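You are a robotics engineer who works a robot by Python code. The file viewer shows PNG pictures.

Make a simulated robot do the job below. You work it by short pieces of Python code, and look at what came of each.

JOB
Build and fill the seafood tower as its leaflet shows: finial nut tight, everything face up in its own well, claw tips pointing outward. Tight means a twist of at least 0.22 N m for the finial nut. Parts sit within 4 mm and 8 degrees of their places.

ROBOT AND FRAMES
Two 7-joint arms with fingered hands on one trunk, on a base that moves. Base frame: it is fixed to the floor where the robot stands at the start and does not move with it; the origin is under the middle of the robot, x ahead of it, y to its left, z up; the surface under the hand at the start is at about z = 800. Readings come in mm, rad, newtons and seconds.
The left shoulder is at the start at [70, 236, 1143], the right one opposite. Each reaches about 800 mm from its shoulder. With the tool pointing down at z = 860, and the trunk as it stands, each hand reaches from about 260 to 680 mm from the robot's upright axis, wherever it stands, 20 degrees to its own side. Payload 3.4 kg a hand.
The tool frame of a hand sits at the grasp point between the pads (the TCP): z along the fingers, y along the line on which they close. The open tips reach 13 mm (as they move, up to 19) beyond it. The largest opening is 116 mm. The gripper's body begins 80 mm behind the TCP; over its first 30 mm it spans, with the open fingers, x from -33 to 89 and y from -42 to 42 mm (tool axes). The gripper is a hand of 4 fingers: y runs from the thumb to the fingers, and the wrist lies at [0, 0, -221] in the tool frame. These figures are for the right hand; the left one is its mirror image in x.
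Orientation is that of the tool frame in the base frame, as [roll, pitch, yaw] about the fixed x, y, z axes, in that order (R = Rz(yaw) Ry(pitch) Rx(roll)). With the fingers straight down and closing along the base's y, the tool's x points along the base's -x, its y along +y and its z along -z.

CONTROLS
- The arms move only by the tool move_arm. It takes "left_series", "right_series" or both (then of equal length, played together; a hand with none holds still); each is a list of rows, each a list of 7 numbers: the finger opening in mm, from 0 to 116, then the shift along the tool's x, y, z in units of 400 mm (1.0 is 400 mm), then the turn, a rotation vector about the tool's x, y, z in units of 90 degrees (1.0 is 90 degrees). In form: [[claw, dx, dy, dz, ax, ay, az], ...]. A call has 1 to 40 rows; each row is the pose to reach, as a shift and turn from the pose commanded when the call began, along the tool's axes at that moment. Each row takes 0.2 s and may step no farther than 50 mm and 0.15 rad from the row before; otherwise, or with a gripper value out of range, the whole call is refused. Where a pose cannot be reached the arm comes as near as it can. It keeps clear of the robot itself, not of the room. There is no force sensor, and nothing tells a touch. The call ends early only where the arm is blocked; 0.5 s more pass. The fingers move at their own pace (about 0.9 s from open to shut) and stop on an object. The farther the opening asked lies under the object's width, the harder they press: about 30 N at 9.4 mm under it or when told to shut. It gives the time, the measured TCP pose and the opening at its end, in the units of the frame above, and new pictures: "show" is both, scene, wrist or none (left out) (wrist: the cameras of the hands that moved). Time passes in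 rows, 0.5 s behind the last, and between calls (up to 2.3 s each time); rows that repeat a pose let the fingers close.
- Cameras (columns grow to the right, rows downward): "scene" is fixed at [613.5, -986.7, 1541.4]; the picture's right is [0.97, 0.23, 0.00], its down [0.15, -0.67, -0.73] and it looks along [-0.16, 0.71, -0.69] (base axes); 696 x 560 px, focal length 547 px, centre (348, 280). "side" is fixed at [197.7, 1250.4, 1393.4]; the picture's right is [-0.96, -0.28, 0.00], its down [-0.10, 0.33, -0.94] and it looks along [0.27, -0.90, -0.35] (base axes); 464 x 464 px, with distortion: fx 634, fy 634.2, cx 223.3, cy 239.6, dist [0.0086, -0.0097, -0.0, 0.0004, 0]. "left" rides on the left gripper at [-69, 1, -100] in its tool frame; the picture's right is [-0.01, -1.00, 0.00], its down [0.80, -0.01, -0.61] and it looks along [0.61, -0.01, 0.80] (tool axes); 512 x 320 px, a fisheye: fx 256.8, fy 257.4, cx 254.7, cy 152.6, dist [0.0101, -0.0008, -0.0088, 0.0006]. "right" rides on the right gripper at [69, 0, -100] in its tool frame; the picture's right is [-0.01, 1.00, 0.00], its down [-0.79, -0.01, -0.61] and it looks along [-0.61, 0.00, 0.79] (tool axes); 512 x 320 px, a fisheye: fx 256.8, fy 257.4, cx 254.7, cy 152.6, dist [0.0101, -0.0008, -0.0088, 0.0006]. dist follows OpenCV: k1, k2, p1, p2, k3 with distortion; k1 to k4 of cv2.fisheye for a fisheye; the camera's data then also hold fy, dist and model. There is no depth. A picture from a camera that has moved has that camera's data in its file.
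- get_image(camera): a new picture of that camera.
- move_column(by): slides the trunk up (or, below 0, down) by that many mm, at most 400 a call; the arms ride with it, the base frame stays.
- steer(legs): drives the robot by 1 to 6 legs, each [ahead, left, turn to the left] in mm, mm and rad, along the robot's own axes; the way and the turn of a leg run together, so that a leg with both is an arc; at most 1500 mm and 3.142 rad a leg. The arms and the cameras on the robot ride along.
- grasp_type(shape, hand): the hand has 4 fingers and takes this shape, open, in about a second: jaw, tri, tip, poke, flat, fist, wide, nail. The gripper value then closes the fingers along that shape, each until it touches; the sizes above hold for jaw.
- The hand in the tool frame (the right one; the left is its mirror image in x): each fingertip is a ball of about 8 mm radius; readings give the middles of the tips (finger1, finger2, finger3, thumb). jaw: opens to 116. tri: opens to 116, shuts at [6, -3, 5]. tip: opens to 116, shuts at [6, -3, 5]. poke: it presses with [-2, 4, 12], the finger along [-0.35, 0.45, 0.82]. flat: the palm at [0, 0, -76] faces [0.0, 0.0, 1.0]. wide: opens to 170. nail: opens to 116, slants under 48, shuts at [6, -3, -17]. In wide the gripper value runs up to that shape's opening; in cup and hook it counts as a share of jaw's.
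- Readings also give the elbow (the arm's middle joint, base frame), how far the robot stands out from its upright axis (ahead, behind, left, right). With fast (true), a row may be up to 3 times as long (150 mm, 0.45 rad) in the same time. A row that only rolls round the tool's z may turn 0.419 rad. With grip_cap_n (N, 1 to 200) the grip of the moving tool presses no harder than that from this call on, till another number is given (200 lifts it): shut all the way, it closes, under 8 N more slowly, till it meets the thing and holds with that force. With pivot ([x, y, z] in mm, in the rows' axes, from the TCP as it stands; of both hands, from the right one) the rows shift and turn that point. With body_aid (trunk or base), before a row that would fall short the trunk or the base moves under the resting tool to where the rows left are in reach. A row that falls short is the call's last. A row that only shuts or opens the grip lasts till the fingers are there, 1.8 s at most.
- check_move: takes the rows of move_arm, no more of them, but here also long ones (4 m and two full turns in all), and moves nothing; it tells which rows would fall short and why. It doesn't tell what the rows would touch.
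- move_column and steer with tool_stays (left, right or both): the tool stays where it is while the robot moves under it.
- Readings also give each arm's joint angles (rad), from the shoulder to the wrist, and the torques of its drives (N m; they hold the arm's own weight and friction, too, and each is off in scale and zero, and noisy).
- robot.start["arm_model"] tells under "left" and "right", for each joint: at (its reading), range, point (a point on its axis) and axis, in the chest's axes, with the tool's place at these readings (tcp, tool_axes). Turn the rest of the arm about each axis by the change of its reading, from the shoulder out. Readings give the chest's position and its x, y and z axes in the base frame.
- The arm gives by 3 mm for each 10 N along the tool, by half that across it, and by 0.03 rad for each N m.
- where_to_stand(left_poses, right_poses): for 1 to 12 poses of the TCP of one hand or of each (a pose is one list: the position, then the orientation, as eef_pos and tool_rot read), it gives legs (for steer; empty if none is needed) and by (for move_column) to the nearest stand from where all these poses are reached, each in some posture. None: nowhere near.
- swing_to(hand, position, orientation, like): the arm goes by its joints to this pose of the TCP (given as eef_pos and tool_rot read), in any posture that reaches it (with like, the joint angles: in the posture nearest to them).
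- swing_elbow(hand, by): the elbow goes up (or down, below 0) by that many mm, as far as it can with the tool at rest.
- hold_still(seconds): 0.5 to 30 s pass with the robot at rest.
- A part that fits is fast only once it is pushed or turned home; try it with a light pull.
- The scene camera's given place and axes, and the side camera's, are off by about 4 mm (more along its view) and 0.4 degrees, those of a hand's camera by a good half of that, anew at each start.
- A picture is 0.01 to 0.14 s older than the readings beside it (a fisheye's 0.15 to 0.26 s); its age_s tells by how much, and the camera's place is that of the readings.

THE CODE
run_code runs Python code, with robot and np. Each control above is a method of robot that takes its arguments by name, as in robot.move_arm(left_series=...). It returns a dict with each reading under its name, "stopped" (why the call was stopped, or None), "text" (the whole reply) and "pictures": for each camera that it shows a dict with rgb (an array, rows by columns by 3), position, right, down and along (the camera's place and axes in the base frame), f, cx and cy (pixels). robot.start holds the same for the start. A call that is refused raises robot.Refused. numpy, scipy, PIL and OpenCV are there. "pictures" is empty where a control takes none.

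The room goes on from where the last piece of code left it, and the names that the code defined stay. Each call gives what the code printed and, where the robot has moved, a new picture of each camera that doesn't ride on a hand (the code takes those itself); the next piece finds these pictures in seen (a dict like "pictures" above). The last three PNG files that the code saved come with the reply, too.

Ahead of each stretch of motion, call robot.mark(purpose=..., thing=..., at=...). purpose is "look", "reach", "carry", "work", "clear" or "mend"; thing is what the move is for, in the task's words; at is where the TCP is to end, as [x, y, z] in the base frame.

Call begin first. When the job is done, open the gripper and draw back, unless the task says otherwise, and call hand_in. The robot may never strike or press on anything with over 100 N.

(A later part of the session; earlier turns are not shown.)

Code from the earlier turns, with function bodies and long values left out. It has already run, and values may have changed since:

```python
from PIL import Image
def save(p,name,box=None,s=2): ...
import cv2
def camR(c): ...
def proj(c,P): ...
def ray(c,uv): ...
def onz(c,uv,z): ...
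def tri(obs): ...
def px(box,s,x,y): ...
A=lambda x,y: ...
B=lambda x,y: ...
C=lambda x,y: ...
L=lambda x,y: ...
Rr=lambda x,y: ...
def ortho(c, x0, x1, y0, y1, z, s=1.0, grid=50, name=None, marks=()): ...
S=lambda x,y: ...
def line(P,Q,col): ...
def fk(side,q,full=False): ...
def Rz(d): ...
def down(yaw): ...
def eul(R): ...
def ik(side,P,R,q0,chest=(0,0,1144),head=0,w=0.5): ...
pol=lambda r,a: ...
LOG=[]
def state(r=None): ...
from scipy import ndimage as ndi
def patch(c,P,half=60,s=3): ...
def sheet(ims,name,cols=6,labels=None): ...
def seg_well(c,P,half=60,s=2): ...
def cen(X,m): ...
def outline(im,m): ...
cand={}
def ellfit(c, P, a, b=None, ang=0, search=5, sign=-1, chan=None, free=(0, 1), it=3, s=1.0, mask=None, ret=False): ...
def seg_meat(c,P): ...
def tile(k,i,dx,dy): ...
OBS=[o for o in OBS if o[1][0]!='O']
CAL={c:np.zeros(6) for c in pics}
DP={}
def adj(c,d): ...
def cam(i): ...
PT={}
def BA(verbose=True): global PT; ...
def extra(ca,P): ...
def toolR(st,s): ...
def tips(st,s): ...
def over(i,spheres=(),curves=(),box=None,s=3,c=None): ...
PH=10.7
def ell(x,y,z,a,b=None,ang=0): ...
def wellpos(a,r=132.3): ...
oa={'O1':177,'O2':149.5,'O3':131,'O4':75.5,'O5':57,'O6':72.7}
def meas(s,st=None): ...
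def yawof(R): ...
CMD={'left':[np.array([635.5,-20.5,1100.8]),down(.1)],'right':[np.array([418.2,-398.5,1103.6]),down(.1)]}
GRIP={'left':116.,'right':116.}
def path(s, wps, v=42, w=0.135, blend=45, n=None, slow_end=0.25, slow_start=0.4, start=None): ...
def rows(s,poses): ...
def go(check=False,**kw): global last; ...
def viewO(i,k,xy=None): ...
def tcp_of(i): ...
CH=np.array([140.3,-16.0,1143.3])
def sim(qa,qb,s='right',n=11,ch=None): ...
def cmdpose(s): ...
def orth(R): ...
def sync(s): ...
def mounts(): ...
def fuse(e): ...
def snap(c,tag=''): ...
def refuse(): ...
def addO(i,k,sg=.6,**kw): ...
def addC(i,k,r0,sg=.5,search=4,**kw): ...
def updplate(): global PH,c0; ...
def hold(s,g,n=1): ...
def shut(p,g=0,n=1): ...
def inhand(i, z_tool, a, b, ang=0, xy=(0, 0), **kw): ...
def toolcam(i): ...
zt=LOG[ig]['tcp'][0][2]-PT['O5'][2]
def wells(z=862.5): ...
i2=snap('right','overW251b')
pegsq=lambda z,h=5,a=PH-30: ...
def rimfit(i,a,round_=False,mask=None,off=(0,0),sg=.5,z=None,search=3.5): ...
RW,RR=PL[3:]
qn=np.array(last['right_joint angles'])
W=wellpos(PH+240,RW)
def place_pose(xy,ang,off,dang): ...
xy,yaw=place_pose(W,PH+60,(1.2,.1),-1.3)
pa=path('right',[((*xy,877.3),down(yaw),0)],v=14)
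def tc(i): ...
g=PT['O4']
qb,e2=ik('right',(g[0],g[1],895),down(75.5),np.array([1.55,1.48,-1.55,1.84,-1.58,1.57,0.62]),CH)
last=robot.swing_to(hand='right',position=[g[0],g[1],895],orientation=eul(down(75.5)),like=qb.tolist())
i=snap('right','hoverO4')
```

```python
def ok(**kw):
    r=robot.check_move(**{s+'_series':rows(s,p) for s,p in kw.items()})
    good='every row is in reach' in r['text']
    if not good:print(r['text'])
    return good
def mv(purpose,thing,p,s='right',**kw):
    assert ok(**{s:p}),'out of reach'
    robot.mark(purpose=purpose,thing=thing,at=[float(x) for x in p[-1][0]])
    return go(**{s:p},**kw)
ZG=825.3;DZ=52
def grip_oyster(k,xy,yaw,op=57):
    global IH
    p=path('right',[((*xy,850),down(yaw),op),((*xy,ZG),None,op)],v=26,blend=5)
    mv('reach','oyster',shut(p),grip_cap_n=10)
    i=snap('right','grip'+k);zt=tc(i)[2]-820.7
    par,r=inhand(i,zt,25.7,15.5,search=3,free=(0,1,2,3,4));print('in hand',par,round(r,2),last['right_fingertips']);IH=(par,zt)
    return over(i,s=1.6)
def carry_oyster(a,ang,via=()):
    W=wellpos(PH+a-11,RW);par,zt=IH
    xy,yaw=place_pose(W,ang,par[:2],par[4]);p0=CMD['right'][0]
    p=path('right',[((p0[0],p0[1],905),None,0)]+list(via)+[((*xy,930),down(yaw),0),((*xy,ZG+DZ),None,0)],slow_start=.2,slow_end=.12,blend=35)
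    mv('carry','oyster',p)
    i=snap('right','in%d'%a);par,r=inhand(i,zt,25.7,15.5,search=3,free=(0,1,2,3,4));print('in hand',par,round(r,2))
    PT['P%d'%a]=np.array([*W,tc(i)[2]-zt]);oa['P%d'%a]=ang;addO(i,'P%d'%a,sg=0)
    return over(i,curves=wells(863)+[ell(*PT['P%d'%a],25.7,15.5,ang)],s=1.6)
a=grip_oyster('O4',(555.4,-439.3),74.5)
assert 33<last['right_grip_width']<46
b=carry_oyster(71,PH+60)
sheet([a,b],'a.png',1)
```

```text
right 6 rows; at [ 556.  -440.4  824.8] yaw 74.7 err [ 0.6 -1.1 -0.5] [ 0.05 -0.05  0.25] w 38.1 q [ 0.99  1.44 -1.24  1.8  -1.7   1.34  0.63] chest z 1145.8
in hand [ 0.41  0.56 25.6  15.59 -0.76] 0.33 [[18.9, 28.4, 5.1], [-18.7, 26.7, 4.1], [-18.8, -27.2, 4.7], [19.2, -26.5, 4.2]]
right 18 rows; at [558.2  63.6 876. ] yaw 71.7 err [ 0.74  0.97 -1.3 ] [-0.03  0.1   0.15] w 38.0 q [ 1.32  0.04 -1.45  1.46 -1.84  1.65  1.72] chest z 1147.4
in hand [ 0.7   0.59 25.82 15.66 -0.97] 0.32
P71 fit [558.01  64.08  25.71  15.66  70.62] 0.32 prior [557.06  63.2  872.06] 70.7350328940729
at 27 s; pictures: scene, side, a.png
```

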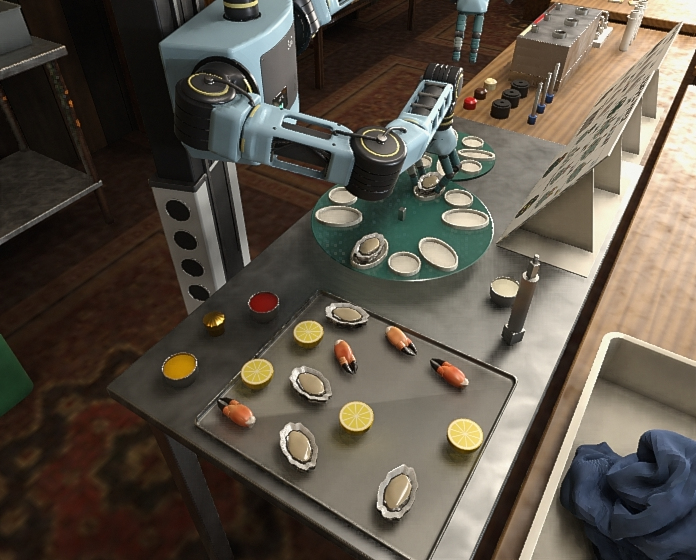

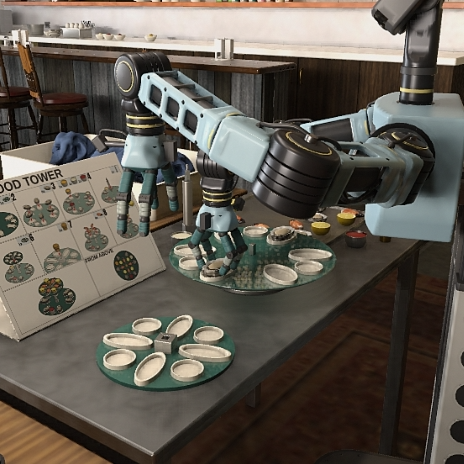

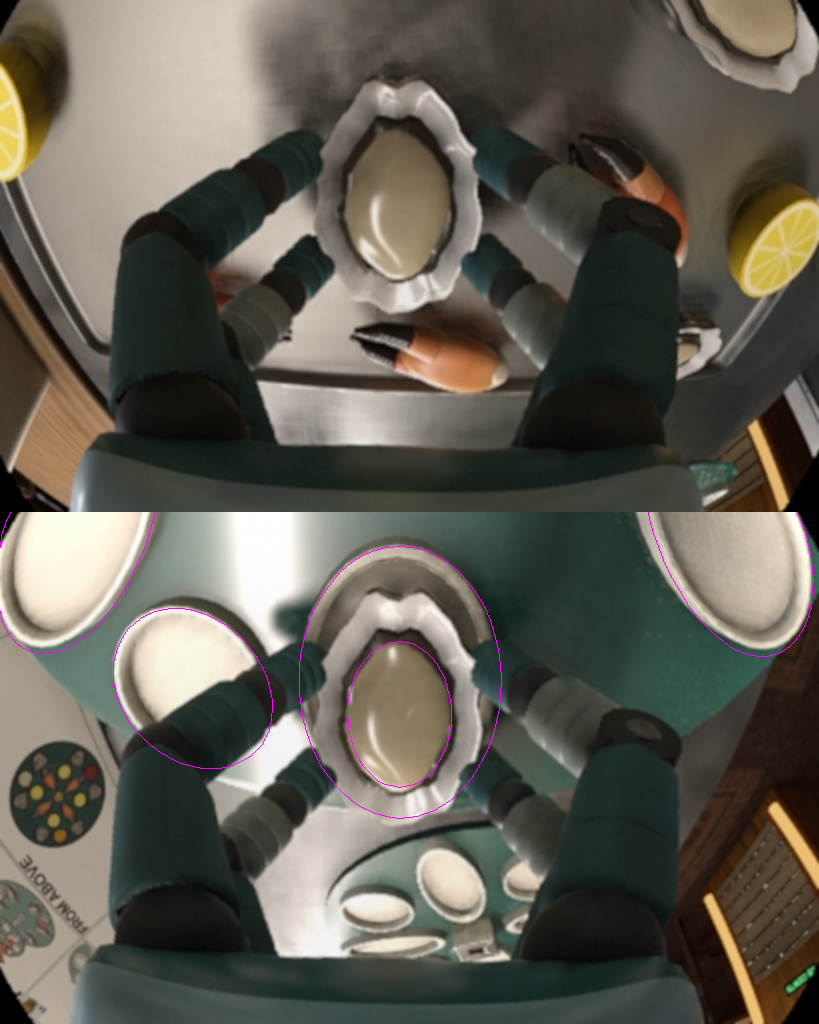

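```python
def virt(c,target,up,fov,n=700):
    z=np.array(target,float)-c['position'];z/=np.linalg.norm(z);x=np.cross(z,up);x/=np.linalg.norm(x);y=np.cross(z,x)
    t=np.linspace(-1,1,n)*np.tan(np.radians(fov/2));U,V=np.meshgrid(t,t)
    P=c['position']+100*(z+U[...,None]*x+V[...,None]*y);uv=proj(c,P.reshape(-1,3)).reshape(n,n,2).astype(np.float32)
    return cv2.remap(c['rgb'],uv[...,0],uv[...,1],cv2.INTER_LANCZOS4)
i=len(LOG)-1;c=cam(i);c['rgb']=np.mean([robot.get_image(camera='right')['pictures']['right']['rgb'] for k in range(4)],0).astype(np.uint8)
Image.fromarray(virt(c,c['position']+ray(c,(36,176))*100,[0,0,1],20,800)).save('b.png')
def release_to(xy,yaw,zh=880,op=57,via=(),thing='oyster',zup=912,op2=None):
    p0=CMD['right'][0]
    mv('clear',thing,hold('right',op))
    p=path('right',[((p0[0],p0[1],zup+15),None,op)]+list(via)+[((*xy,max(zh+35,zup+15)),down(yaw),op2 or op),((*xy,zh),None,None)],blend=35)
    mv('reach',thing,p)
PT['O6']=onz(cam(0),[o[2] for o in OBS if o[1]=='O6'][0],820.6);print(PT['O6'])
release_to(PT['O6'][:2],72.7)
i=snap('right','hoverO6');par=addO(i,'O6')
Image.fromarray(over(i,curves=[ell(*PT[k],25.7,15.5,oa[k]) for k in ('O6',)],s=2)).save('a.png')
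```

```text
[ 598.89 -632.38  820.6 ]
right 1 rows; at [558.5  63.5 876.4] yaw 71.7 err [ 1.04  0.87 -0.9 ] [-0.03  0.1   0.15] w 56.9 q [ 1.32  0.04 -1.45  1.46 -1.84  1.66  1.72] chest z 1147.4
right 21 rows; at [ 599.2 -632.6  878.3] yaw 72.6 err [ 0.31 -0.22 -1.7 ] [-0.03 -0.09 -0.07] w 56.9 q [ 1.19  1.23 -1.14  0.89 -1.71  1.54 -0.06] chest z 1147.2
O6 fit [ 600.01 -632.81   25.84   15.47   75.03] 0.3 prior [ 598.89 -632.38  820.6 ] 72.7
at 33 s; pictures: scene, side, b.png, a.png
```

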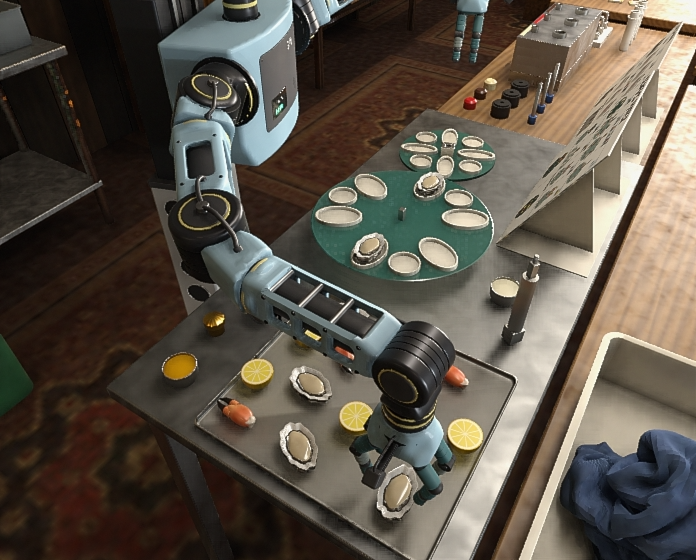

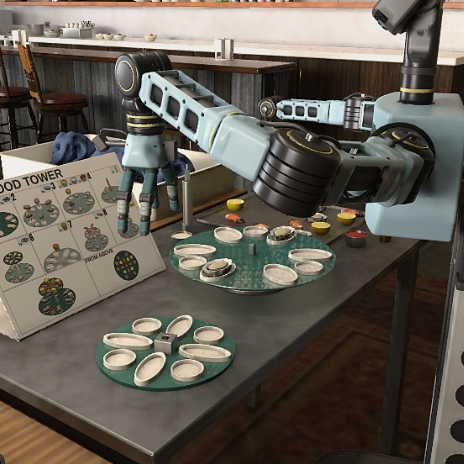

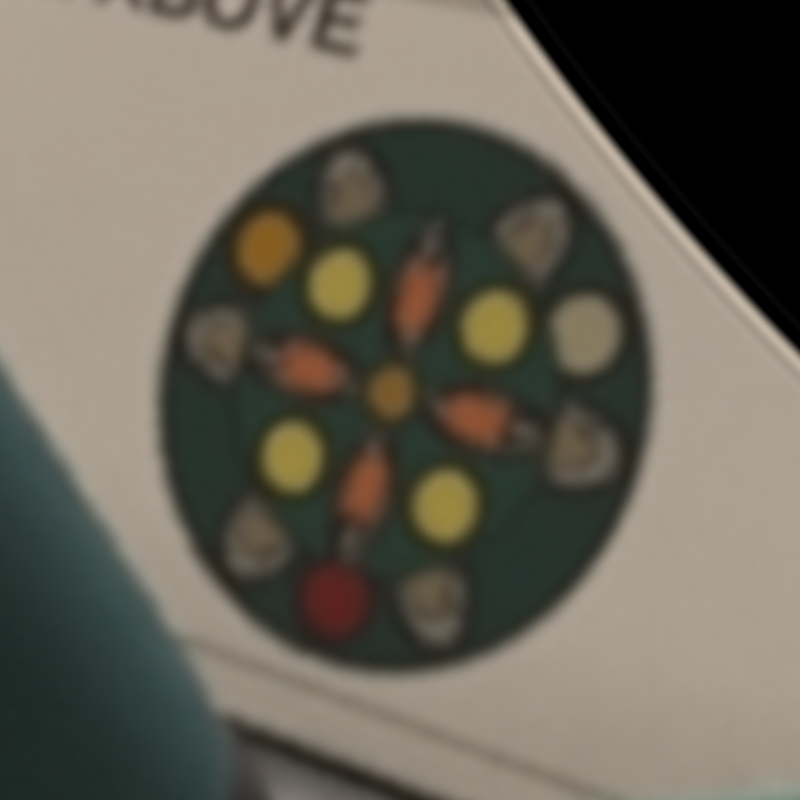

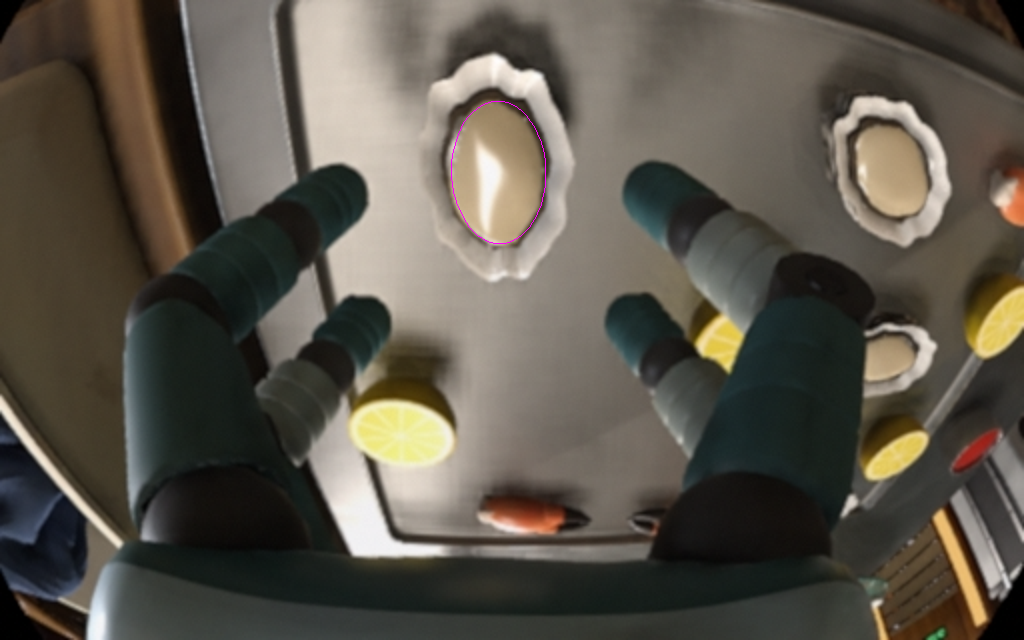

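```python
a=grip_oyster('O6',(599.6,-632.6),74.3)
assert 33<last['right_grip_width']<46
b=carry_oyster(311,PH+120)
sheet([a,b],'a.png',1)
```

```text
right 6 rows; at [ 599.2 -633.1  824.8] yaw 74.5 err [-0.4 -0.5 -0.5] [0.08 0.07 0.16] w 38.9 q [ 1.09  1.17 -1.15  0.81 -1.68  1.42 -0.12] chest z 1147.2
in hand [ 1.24  0.25 25.82 15.68 -0.92] 0.3 [[19.1, 26.8, 4.7], [-19.0, 27.1, 4.2], [-18.9, -25.8, 4.1], [19.2, -27.1, 4.2]]
right 17 rows; at [ 601.3 -162.3  877.8] yaw 131.8 err [ 0.7  -0.45  0.5 ] [-0.19 -0.05  0.16] w 38.7 q [ 1.23  0.73 -1.31  1.81 -1.81  1.66  0.32] chest z 1146.7
in hand [ 1.25  0.38 25.86 15.32 -2.29] 0.32
P311 fit [ 599.63 -161.19   25.81   15.36  129.33] 0.34 prior [ 599.58 -161.09  872.88] 130.7350328940729
at 41 s; pictures: scene, side, a.png
```

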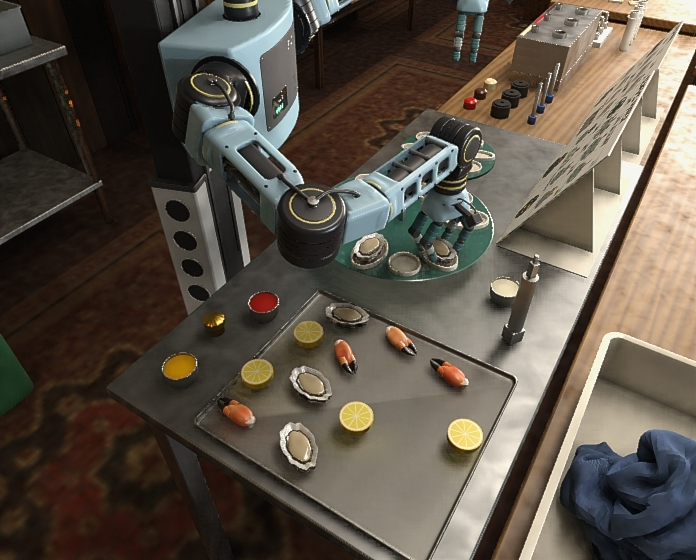

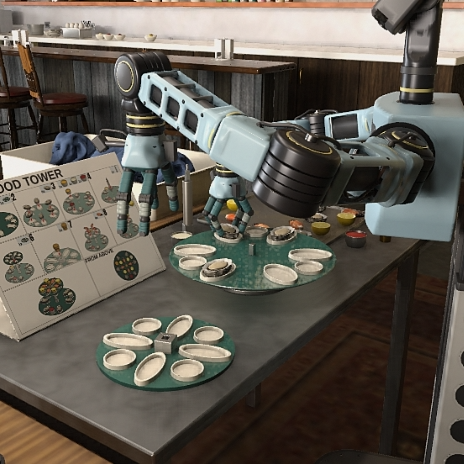

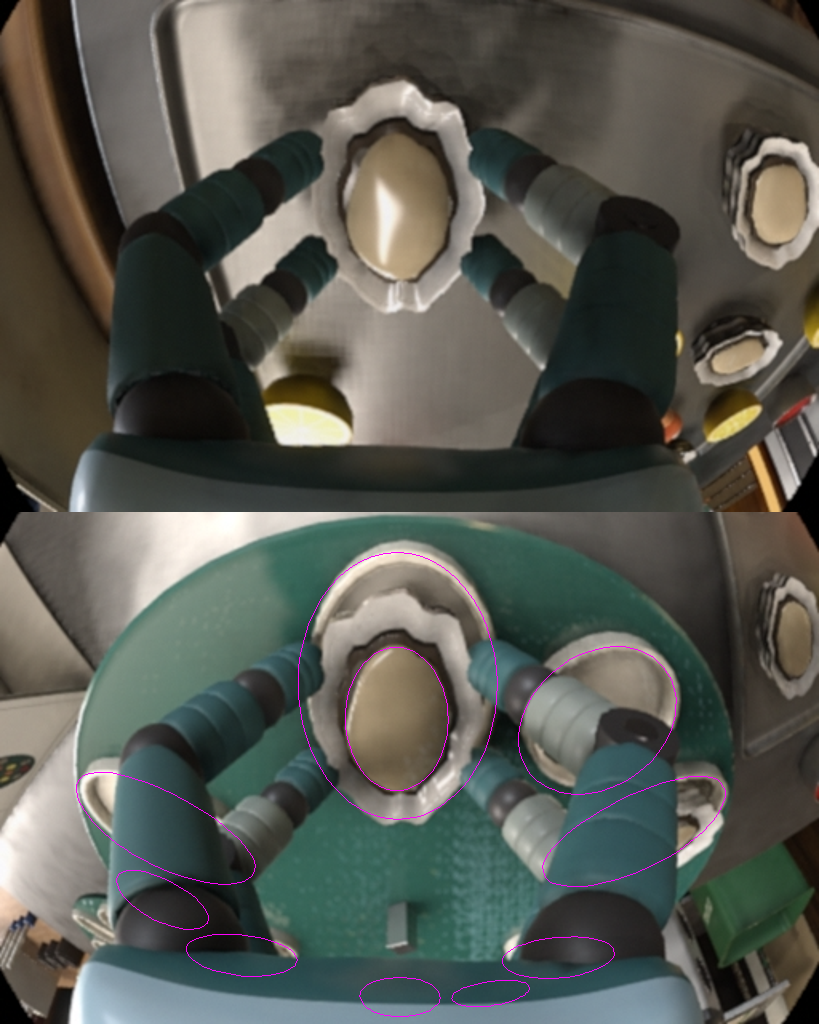

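```python
i=len(LOG)-1
def inner(i,a,round_=False,z=863.):
    xy=wellpos(PH+a-11,RR if round_ else RW);return ell(*xy,z,27 if round_ else 45,27 if round_ else 27.5,PH+a-11)
sheet([over(i,curves=wells(863)+[inner(i,311),inner(i,281,True),pegsq(879.1,6)],box=(170,0,450,290),s=3),over(i,box=(170,0,450,290),s=3)],'a.png',2)
```

```text
at 41 s; pictures: a.png
```

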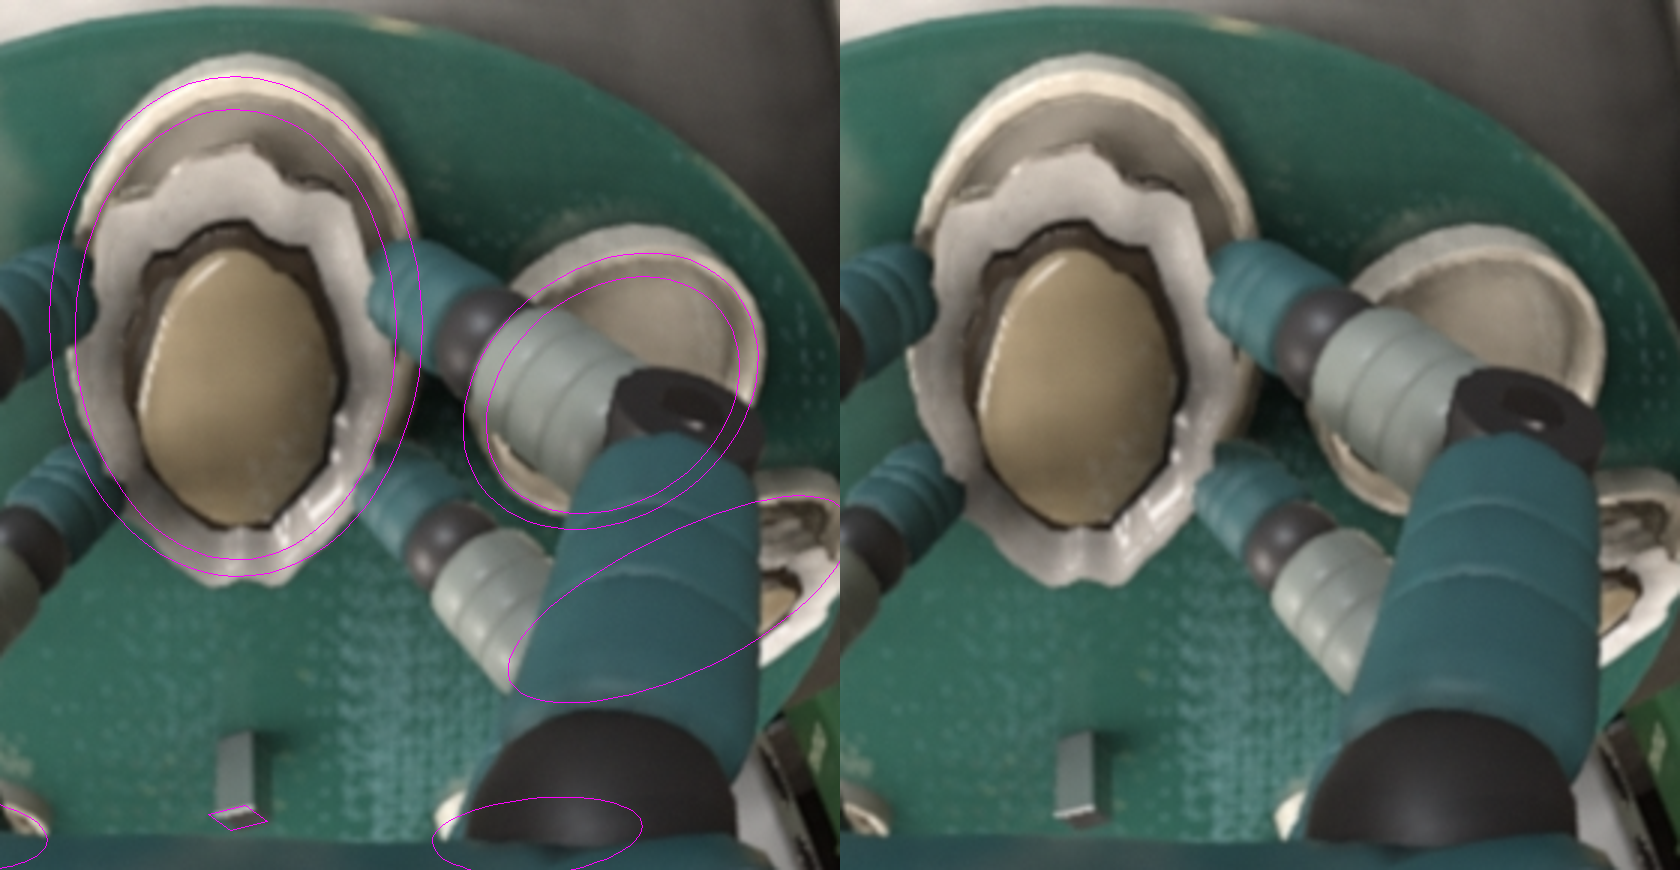

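```python
def bandfit(i,xy,z,a,b,ang,mask=None,wd=3.6):
    # fit the bright top band of a rim (middle line a,b)
    c=cam(i);g=c['rgb'].astype(np.float32)[...,0];t=np.linspace(0,2*np.pi,120,endpoint=False)
    if mask is not None:t=t[mask((np.degrees(t)+ang)%360)]
    def sc(x):
        v=[]
        for d in (0,-wd*.9,wd*.9):
            q=np.stack([(a+d)*np.cos(t),(b+d)*np.sin(t),0*t],1)@Rz(ang).T+[x[0],x[1],z];uv=proj(c,q)
            v.append(ndi.map_coordinates(g,[uv[:,1],uv[:,0]],order=1,mode='nearest'))
        return np.mean(np.minimum(v[0]-v[1],40)+np.minimum(v[0]-v[2],40))
    G_=[(sc(np.array(xy)+[dx,dy]),dx,dy) for dx in np.arange(-4,4.1,.25) for dy in np.arange(-4,4.1,.25)]
    s,dx,dy=max(G_);return np.array(xy)+[dx,dy],s
W=wellpos(PH+300,RW);xy,s_=bandfit(i,W,863,47.6,29.3,PH+300,mask=lambda a:(a>262)|(a<10));print(W,xy,s_)
W2=wellpos(PH+270,RR);xy2,s_=bandfit(i,W2,863,29.3,29.3,0,mask=lambda a:((a>205)&(a<350))|((a>75)&(a<115)));print(W2,xy2,s_)
OBS+= [(i,'w311',proj(cam(i),[*xy,859.4])[0],.6),(i,'r281',proj(cam(i),[*xy2,859.4])[0],.6),(i,'pegtop',px((170,0),3,239,816),.4)]
j=[k for k,e in enumerate(LOG) if e['tag']=='in71'][0]
W=wellpos(PH+60,RW);xy,s_=bandfit(j,W,863,47.6,29.3,PH+60,mask=lambda a:(a>200)&(a<300));print(W,xy,s_)
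W2=wellpos(PH+30,RR);xy2,s_=bandfit(j,W2,863,29.3,29.3,0,mask=lambda a:((a>200)|(a<30)));print(W2,xy2,s_)
OBS+= [(j,'w71',proj(cam(j),[*xy,859.4])[0],.6),(j,'r41',proj(cam(j),[*xy2,859.4])[0],.6)]
j=[k for k,e in enumerate(LOG) if e['tag']=='hoverO4'][0]
addC(j,'lem4',25.7,chan=(.5,.5,-.3));addC(j,'lem1',25.7,chan=(.5,.5,-.3))
j=[k for k,e in enumerate(LOG) if e['tag']=='hoverO6'][0]
addC(j,'lem4',25.7,chan=(.5,.5,-.3));addO(j,'O3')
refuse();keep={k:v for k,v in PT.items() if k[0]=='P'}
BA();PT.update(keep);PL=updplate();RW,RR=PL[3:];print(DP)
addO(i,'P311',sg=0);print(wellpos(PH+300,RW))
```

```text
[ 599.58 -161.09] [ 600.83 -163.84] 79.3683
[ 540.73 -204.43] [ 542.48 -207.43] 58.56945
[557.06  63.2 ] [557.81  62.95] 80.0
[624.02  33.89] [624.02  31.89] 62.448215
lem4 fit [ 682.55 -527.08   26.19   26.19    0.  ] 0.1 prior [ 681.78 -528.41  829.47]
lem1 fit [ 401.46 -385.64   26.21   26.21    0.  ] 0.1 prior [ 401.5  -387.1   829.39]
lem4 fit [ 681.91 -529.27   25.76   25.76    0.  ] 0.27 prior [ 681.78 -528.41  829.47]
O3 fit [ 448.82 -596.84   25.74   15.42  130.51] 0.3 prior [ 447.18 -596.37  820.61] 131
rms 0.42552456502276037
scene [-1.12 -2.55 -1.02 -1.03 -0.45 -2.14] [1.88 1.92 1.92 1.74 1.85 1.84]
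side [ 0.87  0.75  1.76  3.8  -1.5   4.11] [2.27 2.48 3.63 1.63 1.45 2.61]
left [ 2.79 -0.68  1.02  1.46 -1.21 -0.11] [0.89 1.12 1.34 2.29 1.78 1.61]
right [ 3.1   2.06  2.51  0.86 -4.37 -0.07] [0.66 0.96 1.23 1.86 1.71 1.55]
O1 [ 456.6  -323.44  821.01] [0.73 0.73 1.51] [(0, 0.1), (3, 0.2), (5, 0.0), (6, 0.1)]
O2 [ 434.94 -485.6   820.91] [0.77 0.77 1.57] [(0, 0.2), (3, 0.1), (5, 0.2), (4, 0.4)]
O3 [ 448.33 -595.76  820.87] [0.81 0.81 1.54] [(0, 0.3), (3, 0.0), (5, 0.1), (16, 0.3)]
O4 [ 555.84 -439.68  821.01] [0.69 0.71 1.56] [(0, 0.1), (5, 0.2), (4, 0.1), (13, 0.2)]
O5 [ 619.46 -479.93  821.29] [0.73 0.73 1.56] [(0, 0.0), (5, 0.2), (4, 0.3), (6, 0.1)]
O6 [ 599.75 -633.27  824.43] [0.92 2.16 4.98] [(0, 0.1), (16, 0.1)]
hubtop [580.53 312.02 827.97] [0.94 1.08 1.75] [(0, 0.5), (1, 0.5), (2, 0.2), (4, 0.7), (7, 0.3)]
lem1 [ 402.5  -386.78  829.81] [0.64 0.6  1.48] [(0, 0.2), (3, 0.1), (5, 0.2), (1, 0.0), (13, 0.2)]
lem2 [ 345.07 -487.74  829.8 ] [0.74 0.73 1.5 ] [(0, 0.1), (3, 0.1), (4, 0.3), (1, 0.1)]
lem3 [ 520.05 -533.63  829.8 ] [0.7  0.72 1.5 ] [(0, 0.1), (3, 0.0), (5, 0.1), (4, 0.2), (1, 0.1)]
lem4 [ 682.48 -527.77  829.87] [0.73 0.74 1.49] [(0, 0.1), (3, 0.1), (5, 0.3), (4, 0.4), (1, 0.2), (6, 0.5), (13, 0.3), (16, 0.2)]
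pegtop [514.72 -62.04 879.95] [0.66 0.73 1.48] [(0, 0.6), (1, 0.6), (2, 0.2), (10, 0.1), (18, 0.2)]
posttop [ 751.48 -293.76  991.83] [1.18 1.31 1.79] [(0, 0.2), (1, 0.5), (5, 0.5)]
r161 [377.81 -13.4  859.71] [0.84 0.72 1.45] [(2, 0.0), (4, 0.1), (5, 0.7)]
r281 [ 541.45 -205.51  859.37] [0.67 0.65 1.46] [(0, 0.4), (10, 0.3), (18, 0.4)]
r41 [624.11  33.25 859.75] [0.71 0.72 1.5 ] [(4, 0.3), (0, 0.5), (15, 0.5)]
red [ 303.5  -337.35  831.55] [0.84 0.89 1.77] [(0, 0.3), (3, 0.3), (1, 0.1)]
s135 [517.61 374.53 812.52] [0.95 1.16 1.7 ] [(2, 0.1), (4, 0.1), (0, 0.3), (1, 0.4), (7, 0.2)]
s225 [519.47 250.1  813.29] [0.93 1.02 1.83] [(2, 0.1), (7, 0.1)]
s315 [642.91 253.1  811.67] [1.05 2.94 3.86] [(4, 0.0), (0, 0.1)]
s45 [641.72 376.95 812.6 ] [1.04 1.57 1.83] [(4, 0.0), (0, 0.2), (1, 0.1)]
t180 [506.93 312.17 812.6 ] [1.01 1.11 1.93] [(2, 0.0), (7, 0.1)]
t270 [581.14 239.16 811.79] [1.3  2.56 3.52] [(4, 0.0), (0, 0.0)]
w131 [429.08  38.16 859.72] [0.86 0.76 1.59] [(2, 0.0), (4, 0.0)]
w191 [385.71 -85.91 859.82] [0.85 0.7  1.55] [(2, 0.1), (4, 0.0), (5, 0.2)]
w251 [ 471.28 -186.16  859.56] [0.67 0.65 1.5 ] [(2, 0.1), (0, 0.2), (10, 0.1)]
w311 [ 600.14 -162.03  859.58] [0.65 0.62 1.51] [(4, 0.1), (0, 0.5), (18, 0.2)]
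w71 [557.79  63.41 860.24] [0.67 0.73 1.5 ] [(4, 0.2), (0, 0.3), (7, 0.1), (15, 0.4)]
white [ 734.4  -197.66  830.62] [1.01 0.94 1.64] [(0, 0.2), (1, 0.3), (3, 0.6), (10, 0.2)]
yel [ 219.2 -506.   831.9] [1.25 1.43 2.04] [(0, 0.0), (1, 0.0)]
plate [514.6  -61.72  10.68 131.72 145.43] 0.8772642559291342
{2: array([ 0.03,  0.25,  0.03,  0.86, -0.48, -0.09]), 3: array([ 0.77,  0.33,  0.31,  0.78, -2.64, -0.13]), 4: array([ 0.43, -0.39, -0.04, -0.51, -0.42, -0.12]), 5: array([ 0.04, -0.01,  0.49, -0.03, -0.01, -0.67]), 6: array([-0.43, -0.39, -0.21, -0.62,  0.78,  0.18]), 7: array([-0.06,  0.04,  0.07,  0.17,  0.47,  0.17]), 10: array([ 0.01,  0.25, -0.46,  0.6 ,  0.33,  0.56]), 13: array([-0.22, -0.9 , -0.32, -1.51,  0.67, -0.11]), 15: array([ 0.35,  0.12,  0.22,  0.17, -0.61,  0.45]), 16: array([ 0.21,  0.24, -0.33,  0.5 , -0.52,  0.02]), 18: array([-0.29,  0.64,  0.45,  0.43,  0.44, -0.32])}
P311 fit [ 598.89 -159.41   25.91   15.33  129.21] 0.32 prior [ 599.58 -161.09  872.88] 130.7350328940729
[ 600.47 -161.61]
at 41 s; pictures: none, as the robot has not moved
```

```python
p0=CMD['right'][0]+[1,-1.8,0];y0=yawof(CMD['right'][1])+1.2
mv('carry','oyster',[(p0,down(y0),0),(p0,down(y0),57)])
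def leave_to(xy,yaw,zh=880,op=57,via=(),thing='oyster',zup=927,op2=None):
    p0=CMD['right'][0]
    p=path('right',[((p0[0],p0[1],zup),None,op)]+list(via)+[((*xy,max(zh+35,zup)),down(yaw),op2 or op),((*xy,zh),None,None)],blend=35)
    mv('reach',thing,p)
leave_to(PT['O3'][:2],130.8)
i=snap('right','hoverO3');par=addO(i,'O3')
Image.fromarray(over(i,curves=[ell(*PT[k],25.7,15.5,oa[k]) for k in ('O3','O2')],s=2)).save('a.png')
```

```text
right 2 rows; at [ 602.6 -163.5  877. ] yaw 132.8 err [ 1.    0.15 -0.3 ] [-0.03 -0.06 -0.07] w 56.8 q [ 1.23  0.73 -1.31  1.81 -1.81  1.66  0.29] chest z 1146.7
right 15 rows; at [ 449.1 -595.5  878.9] yaw 130.8 err [ 0.77  0.26 -1.1 ] [-0.02  0.11  0.04] w 56.9 q [ 1.1   1.89 -1.36  1.72 -1.46  1.32 -0.88] chest z 1141.9
O3 fit [ 448.47 -595.06   26.12   15.5   131.61] 0.31 prior [ 448.33 -595.76  820.87] 131
at 47 s; pictures: scene, side, a.png
```

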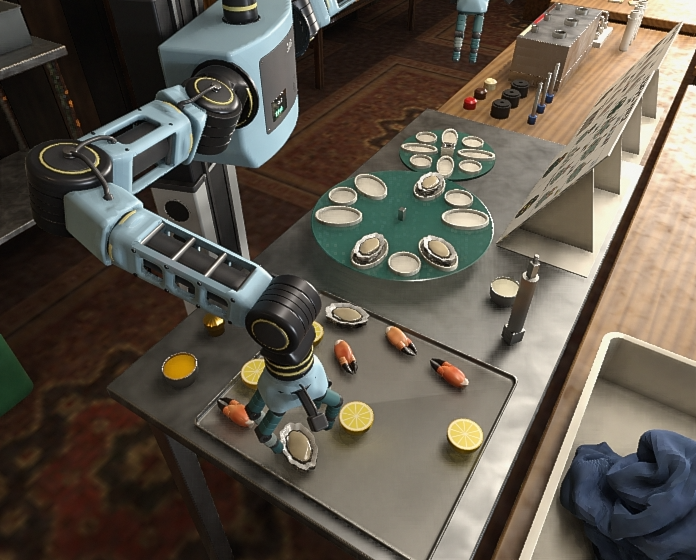

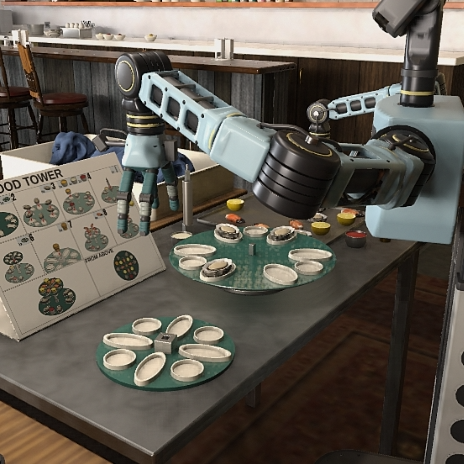

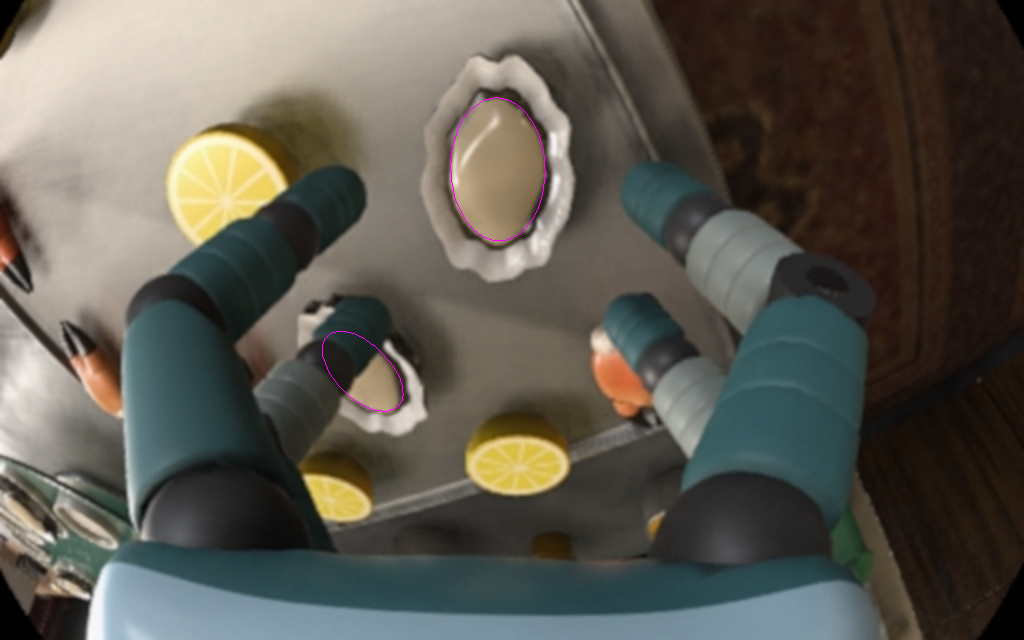

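```python
def bias():
    global IH
    p=IH[0].copy();p[0]-=.7;IH=(p,IH[1])
a=grip_oyster('O3',(448.2,-595.6),131.2);bias()
assert 33<last['right_grip_width']<46
b=carry_oyster(131,PH+120,via=[((495,-250,930),None,0)])
i=len(LOG)-1
def relcheck(i,a,ang):
    W=wellpos(PH+a-11,RW);m=lambda t:abs((t-ang)%360-180)<52
    xy,s_=bandfit(i,W,863.3,47.6,29.3,ang,mask=m);k='P%d'%a
    par,r=ellfit(cam(i),PT[k],25.7,15.5,ang,search=3,free=(0,1,2,3,4))
    o=par[:2]-.7*np.array([np.cos(np.radians(ang)),np.sin(np.radians(ang))])
    print('well',xy,'model',W,'score %.0f'%s_,'oyster',o,'to shift',xy-o,'turn %.1f'%(ang-par[4]))
    OBS.append((i,'w%d'%a,proj(cam(i),[*xy,859.7])[0],.7))
    return xy-o,ang-par[4]
d,da=relcheck(i,131,PH+120)
sheet([a,b],'a.png',1)
```

```text
right 6 rows; at [ 449.6 -596.   826.4] yaw 131.5 err [ 1.4 -0.4  1.1] [-0.05  0.23  0.27] w 39.9 q [ 1.04  1.83 -1.45  1.67 -1.48  1.16 -0.88] chest z 1141.9
in hand [ 1.24 -0.42 25.82 15.32 -0.89] 0.31 [[18.3, 26.9, 4.1], [-19.3, 27.2, 4.0], [-18.8, -27.1, 3.5], [18.8, -27.7, 4.2]]
right 22 rows; at [428.3  37.  877.9] yaw 131.5 err [-0.48 -0.48  0.6 ] [-0.05  0.23 -0.1 ] w 39.6 q [ 1.34  0.16 -1.55  2.   -1.79  1.65  1.11] chest z 1144.4
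in hand [ 0.88 -0.59 26.05 15.26 -0.72] 0.32
P131 fit [428.57  38.3   26.06  15.28 130.89] 0.32 prior [428.73  38.16 873.17] 130.68385475020003
well [427.98  36.91] model [428.73  38.16] score 80 oyster [429.03  37.75] to shift [-1.05 -0.83] turn -0.3
at 55 s; pictures: scene, side, a.png
```

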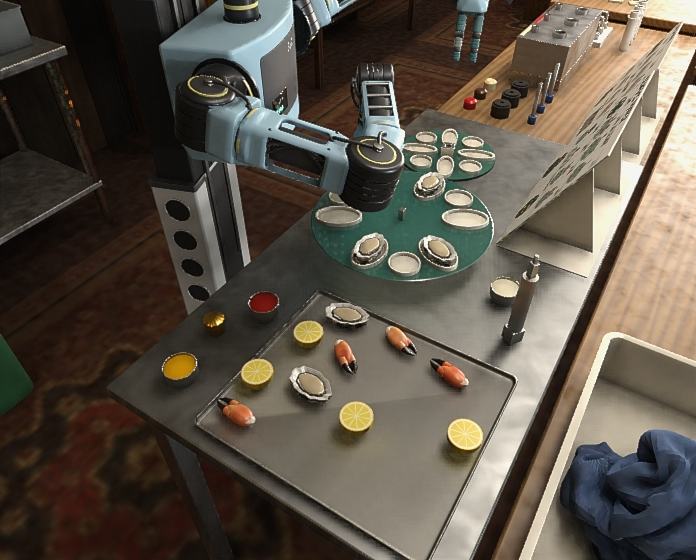

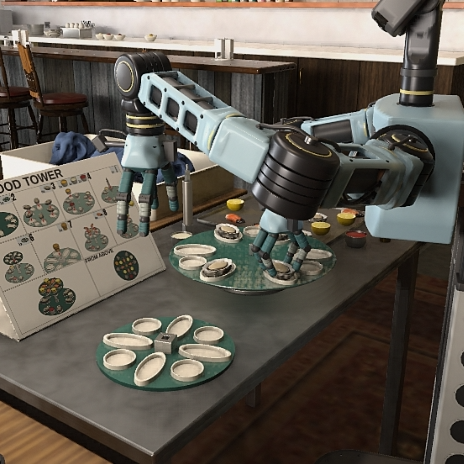

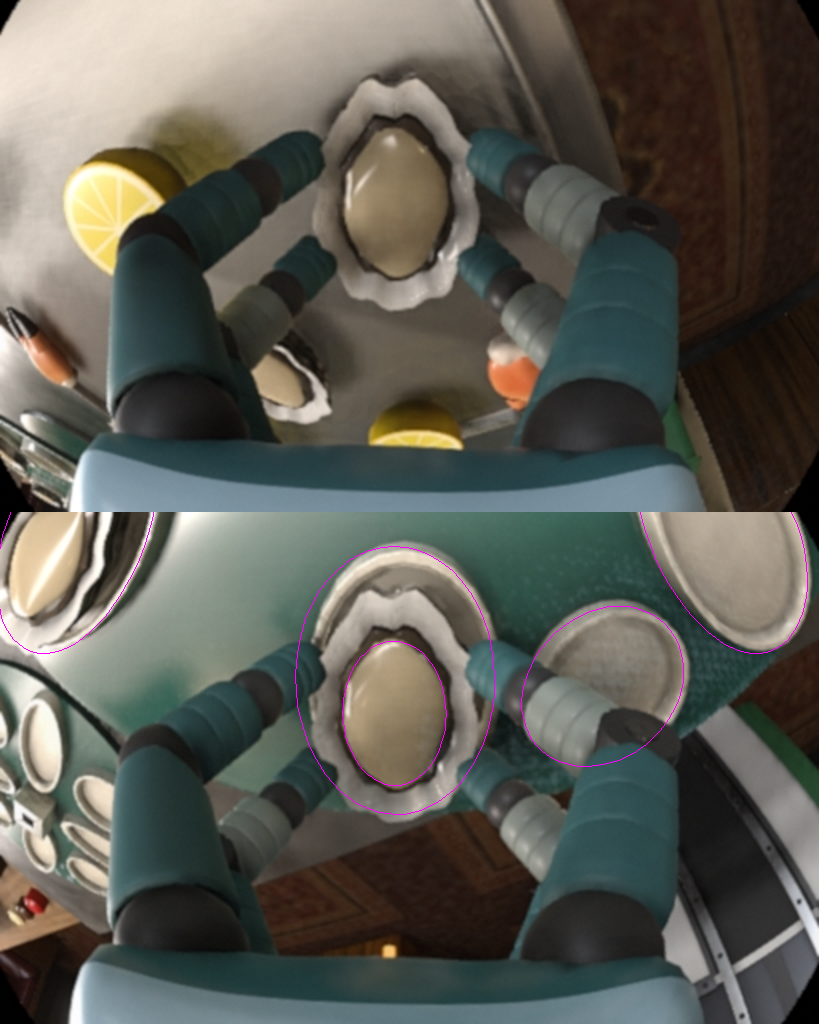

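```python
def letgo(d=(0,0),da=0,op=57,thing='oyster'):
    p0=CMD['right'][0];R=CMD['right'][1]
    if np.hypot(*d)>1.8 or abs(da)>3:
        p0=p0+[d[0],d[1],0];R=Rz(da)@R;mv('carry',thing,[(p0,R,GRIP['right']),(p0,R,op)])
    else: mv('clear',thing,[(p0,R,op)])
letgo(d,da)
leave_to(PT['O2'][:2],149.5,via=[((490,-250,927),None,None)])
i=snap('right','hoverO2');par=addO(i,'O2')
assert np.hypot(*(par[:2]-PT['O2'][:2]))<2.5
a=grip_oyster('O2',(par[:2]+PT['O2'][:2])/2-[.5,0],(par[4]+149.5)/2);bias()
assert 33<last['right_grip_width']<46
b=carry_oyster(11,PH+180)
i=len(LOG)-1;d,da=relcheck(i,11,PH+180)
sheet([a,b],'a.png',1)
```

```text
right 1 rows; at [428.6  36.6 877.5] yaw 131.4 err [-0.18 -0.88  0.2 ] [-0.14  0.15 -0.22] w 56.4 q [ 1.34  0.16 -1.55  2.   -1.79  1.65  1.11] chest z 1144.4
right 17 rows; at [ 437.4 -486.4  879.5] yaw 149.3 err [ 2.46 -0.8  -0.5 ] [-0.22  0.26 -0.15] w 56.7 q [ 1.19  1.96 -1.41  2.14 -1.56  1.33 -0.84] chest z 1142.2
O2 fit [ 434.95 -485.11   25.57   15.41  149.26] 0.29 prior [ 434.94 -485.6   820.91] 149.5
right 6 rows; at [ 434.7 -485.   825.4] yaw 149.3 err [0.25 0.35 0.1 ] [-0.22  0.26 -0.03] w 40.3 q [ 1.17  1.89 -1.57  2.1  -1.66  1.18 -0.81] chest z 1142.8
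in hand [ 0.68 -0.44 26.18 15.34  0.08] 0.4 [[19.0, 26.7, 4.0], [-18.8, 27.2, 3.8], [-19.2, -27.1, 3.9], [19.7, -26.8, 3.9]]
right 18 rows; at [645.8 -36.5 876.5] yaw -169.3 err [ 1.7   1.24 -0.8 ] [-0.01 -0.12  0.11] w 39.9 q [ 1.37  0.27 -1.45  1.36 -1.77  1.6  -0.67] chest z 1144.9
in hand [ 0.5  -0.14 25.99 15.71  0.7 ] 0.32
P11 fit [644.99 -37.02  26.01  15.71 191.5 ] 0.33 prior [644.04 -37.3  872.04] 190.68385475020003
well [642.79 -38.8 ] model [644.04 -37.3 ] score 80 oyster [645.65 -36.9 ] to shift [-2.87 -1.91] turn -0.7
at 68 s; pictures: scene, side, a.png
```

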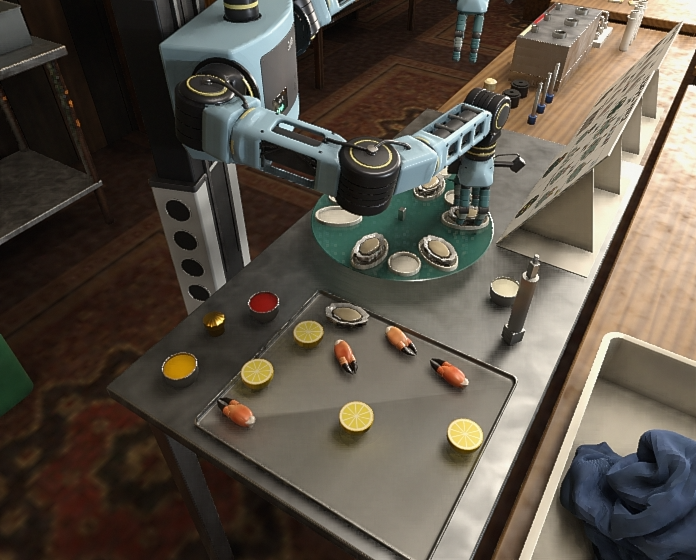

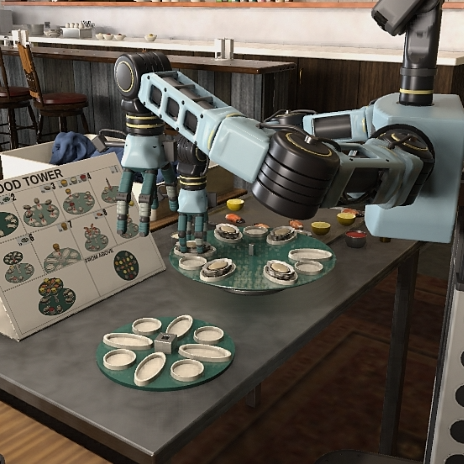

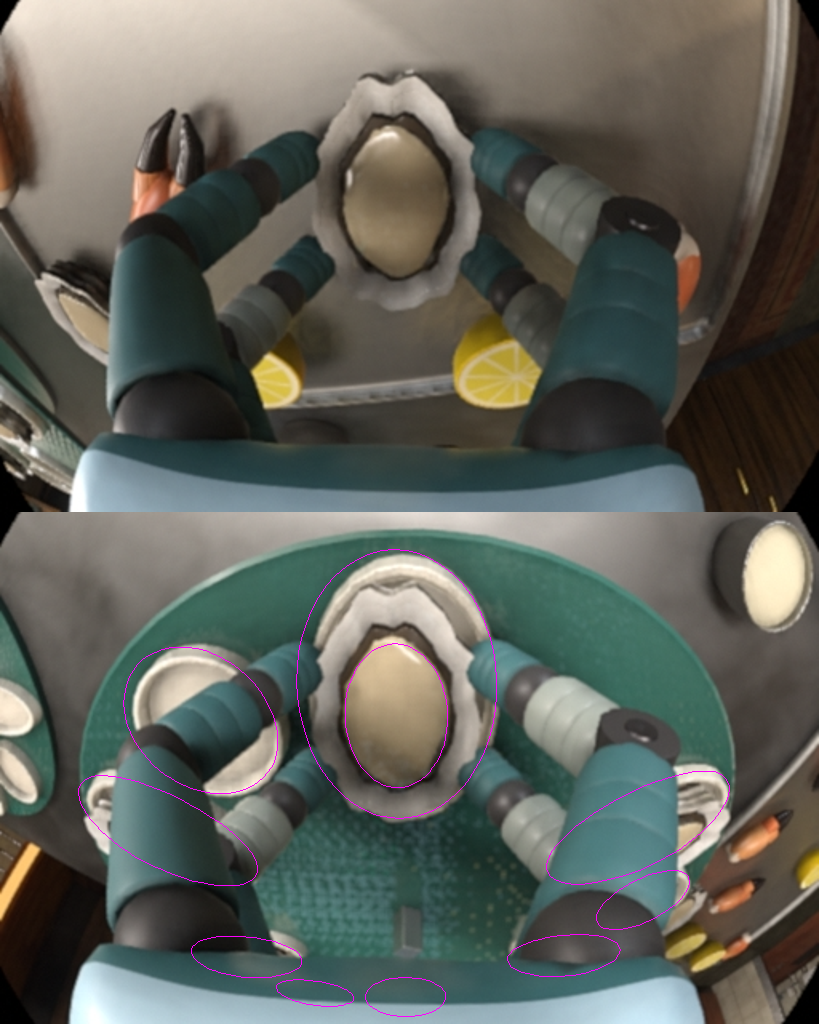

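```python
i11=i
letgo((-2.4,-1.7),-.5)
j=snap('right','rel11');relcheck(j,11,PH+180)
leave_to(PT['O1'][:2],177)
i=snap('right','hoverO1');par=addO(i,'O1')
OBS.append((0,'w11',cand[(0,'w11')][0],.7)) if not any(o[0]==0 and o[1]=='w11' for o in OBS) else None
def rerun(v=False):
    global RW,RR
    refuse();keep={k:x for k,x in PT.items() if k[0]=='P'}
    BA(v);PT.update(keep);PL=updplate();RW,RR=PL[3:];print(CAL,PT['pegtop'])
rerun()
sheet([over(i,curves=[ell(*PT[k],25.7,15.5,oa[k]) for k in ('O1',)],s=2),over(j,curves=wells(863.3)+[pegsq(PT['pegtop'][2],6)],s=2)],'a.png',1)
W=wellpos(PH+180,RW);print(W)
g=PT['O1']
ok(right=path('right',[((g[0],g[1],825),None,0),((g[0],g[1],925),None,0),((465,-200,930),down(183),0),((*W,930),down(190.7),0),((*W,877),None,0)]))
```

```text
right 2 rows; at [642.7 -39.  877.4] yaw -169.7 err [1.   0.44 0.1 ] [-0.14 -0.08  0.15] w 56.8 q [ 1.37  0.28 -1.45  1.39 -1.77  1.6  -0.65] chest z 1144.9
well [642.79 -37.8 ] model [644.04 -37.3 ] score 80 oyster [643.33 -39.11] to shift [-0.54  1.31] turn -0.1
right 13 rows; at [ 457.7 -324.1  880.5] yaw 176.7 err [ 1.1  -0.66  0.5 ] [-0.15  0.01 -0.27] w 56.9 q [ 1.17  1.61 -1.34  2.42 -1.7   1.44 -0.69] chest z 1144.9
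O1 fit [ 456.   -323.8    25.92   15.53  175.19] 0.32 prior [ 456.6  -323.44  821.01] 177
plate [514.23 -62.23  10.71 131.61 145.32] 0.9202337935470695
{'scene': array([-0.75, -2.56, -0.54, -1.05,  0.17, -1.94]), 'side': array([ 1.56,  0.71,  2.92,  3.73, -1.32,  4.52]), 'left': array([ 3.25, -0.39,  1.26,  1.82, -1.48,  0.31]), 'right': array([ 3.21,  1.87,  2.33,  0.97, -4.62,  0.01])} [514.45 -62.42 880.12]
[384.92 -86.69]
at 73 s; pictures: scene, side, a.png
```

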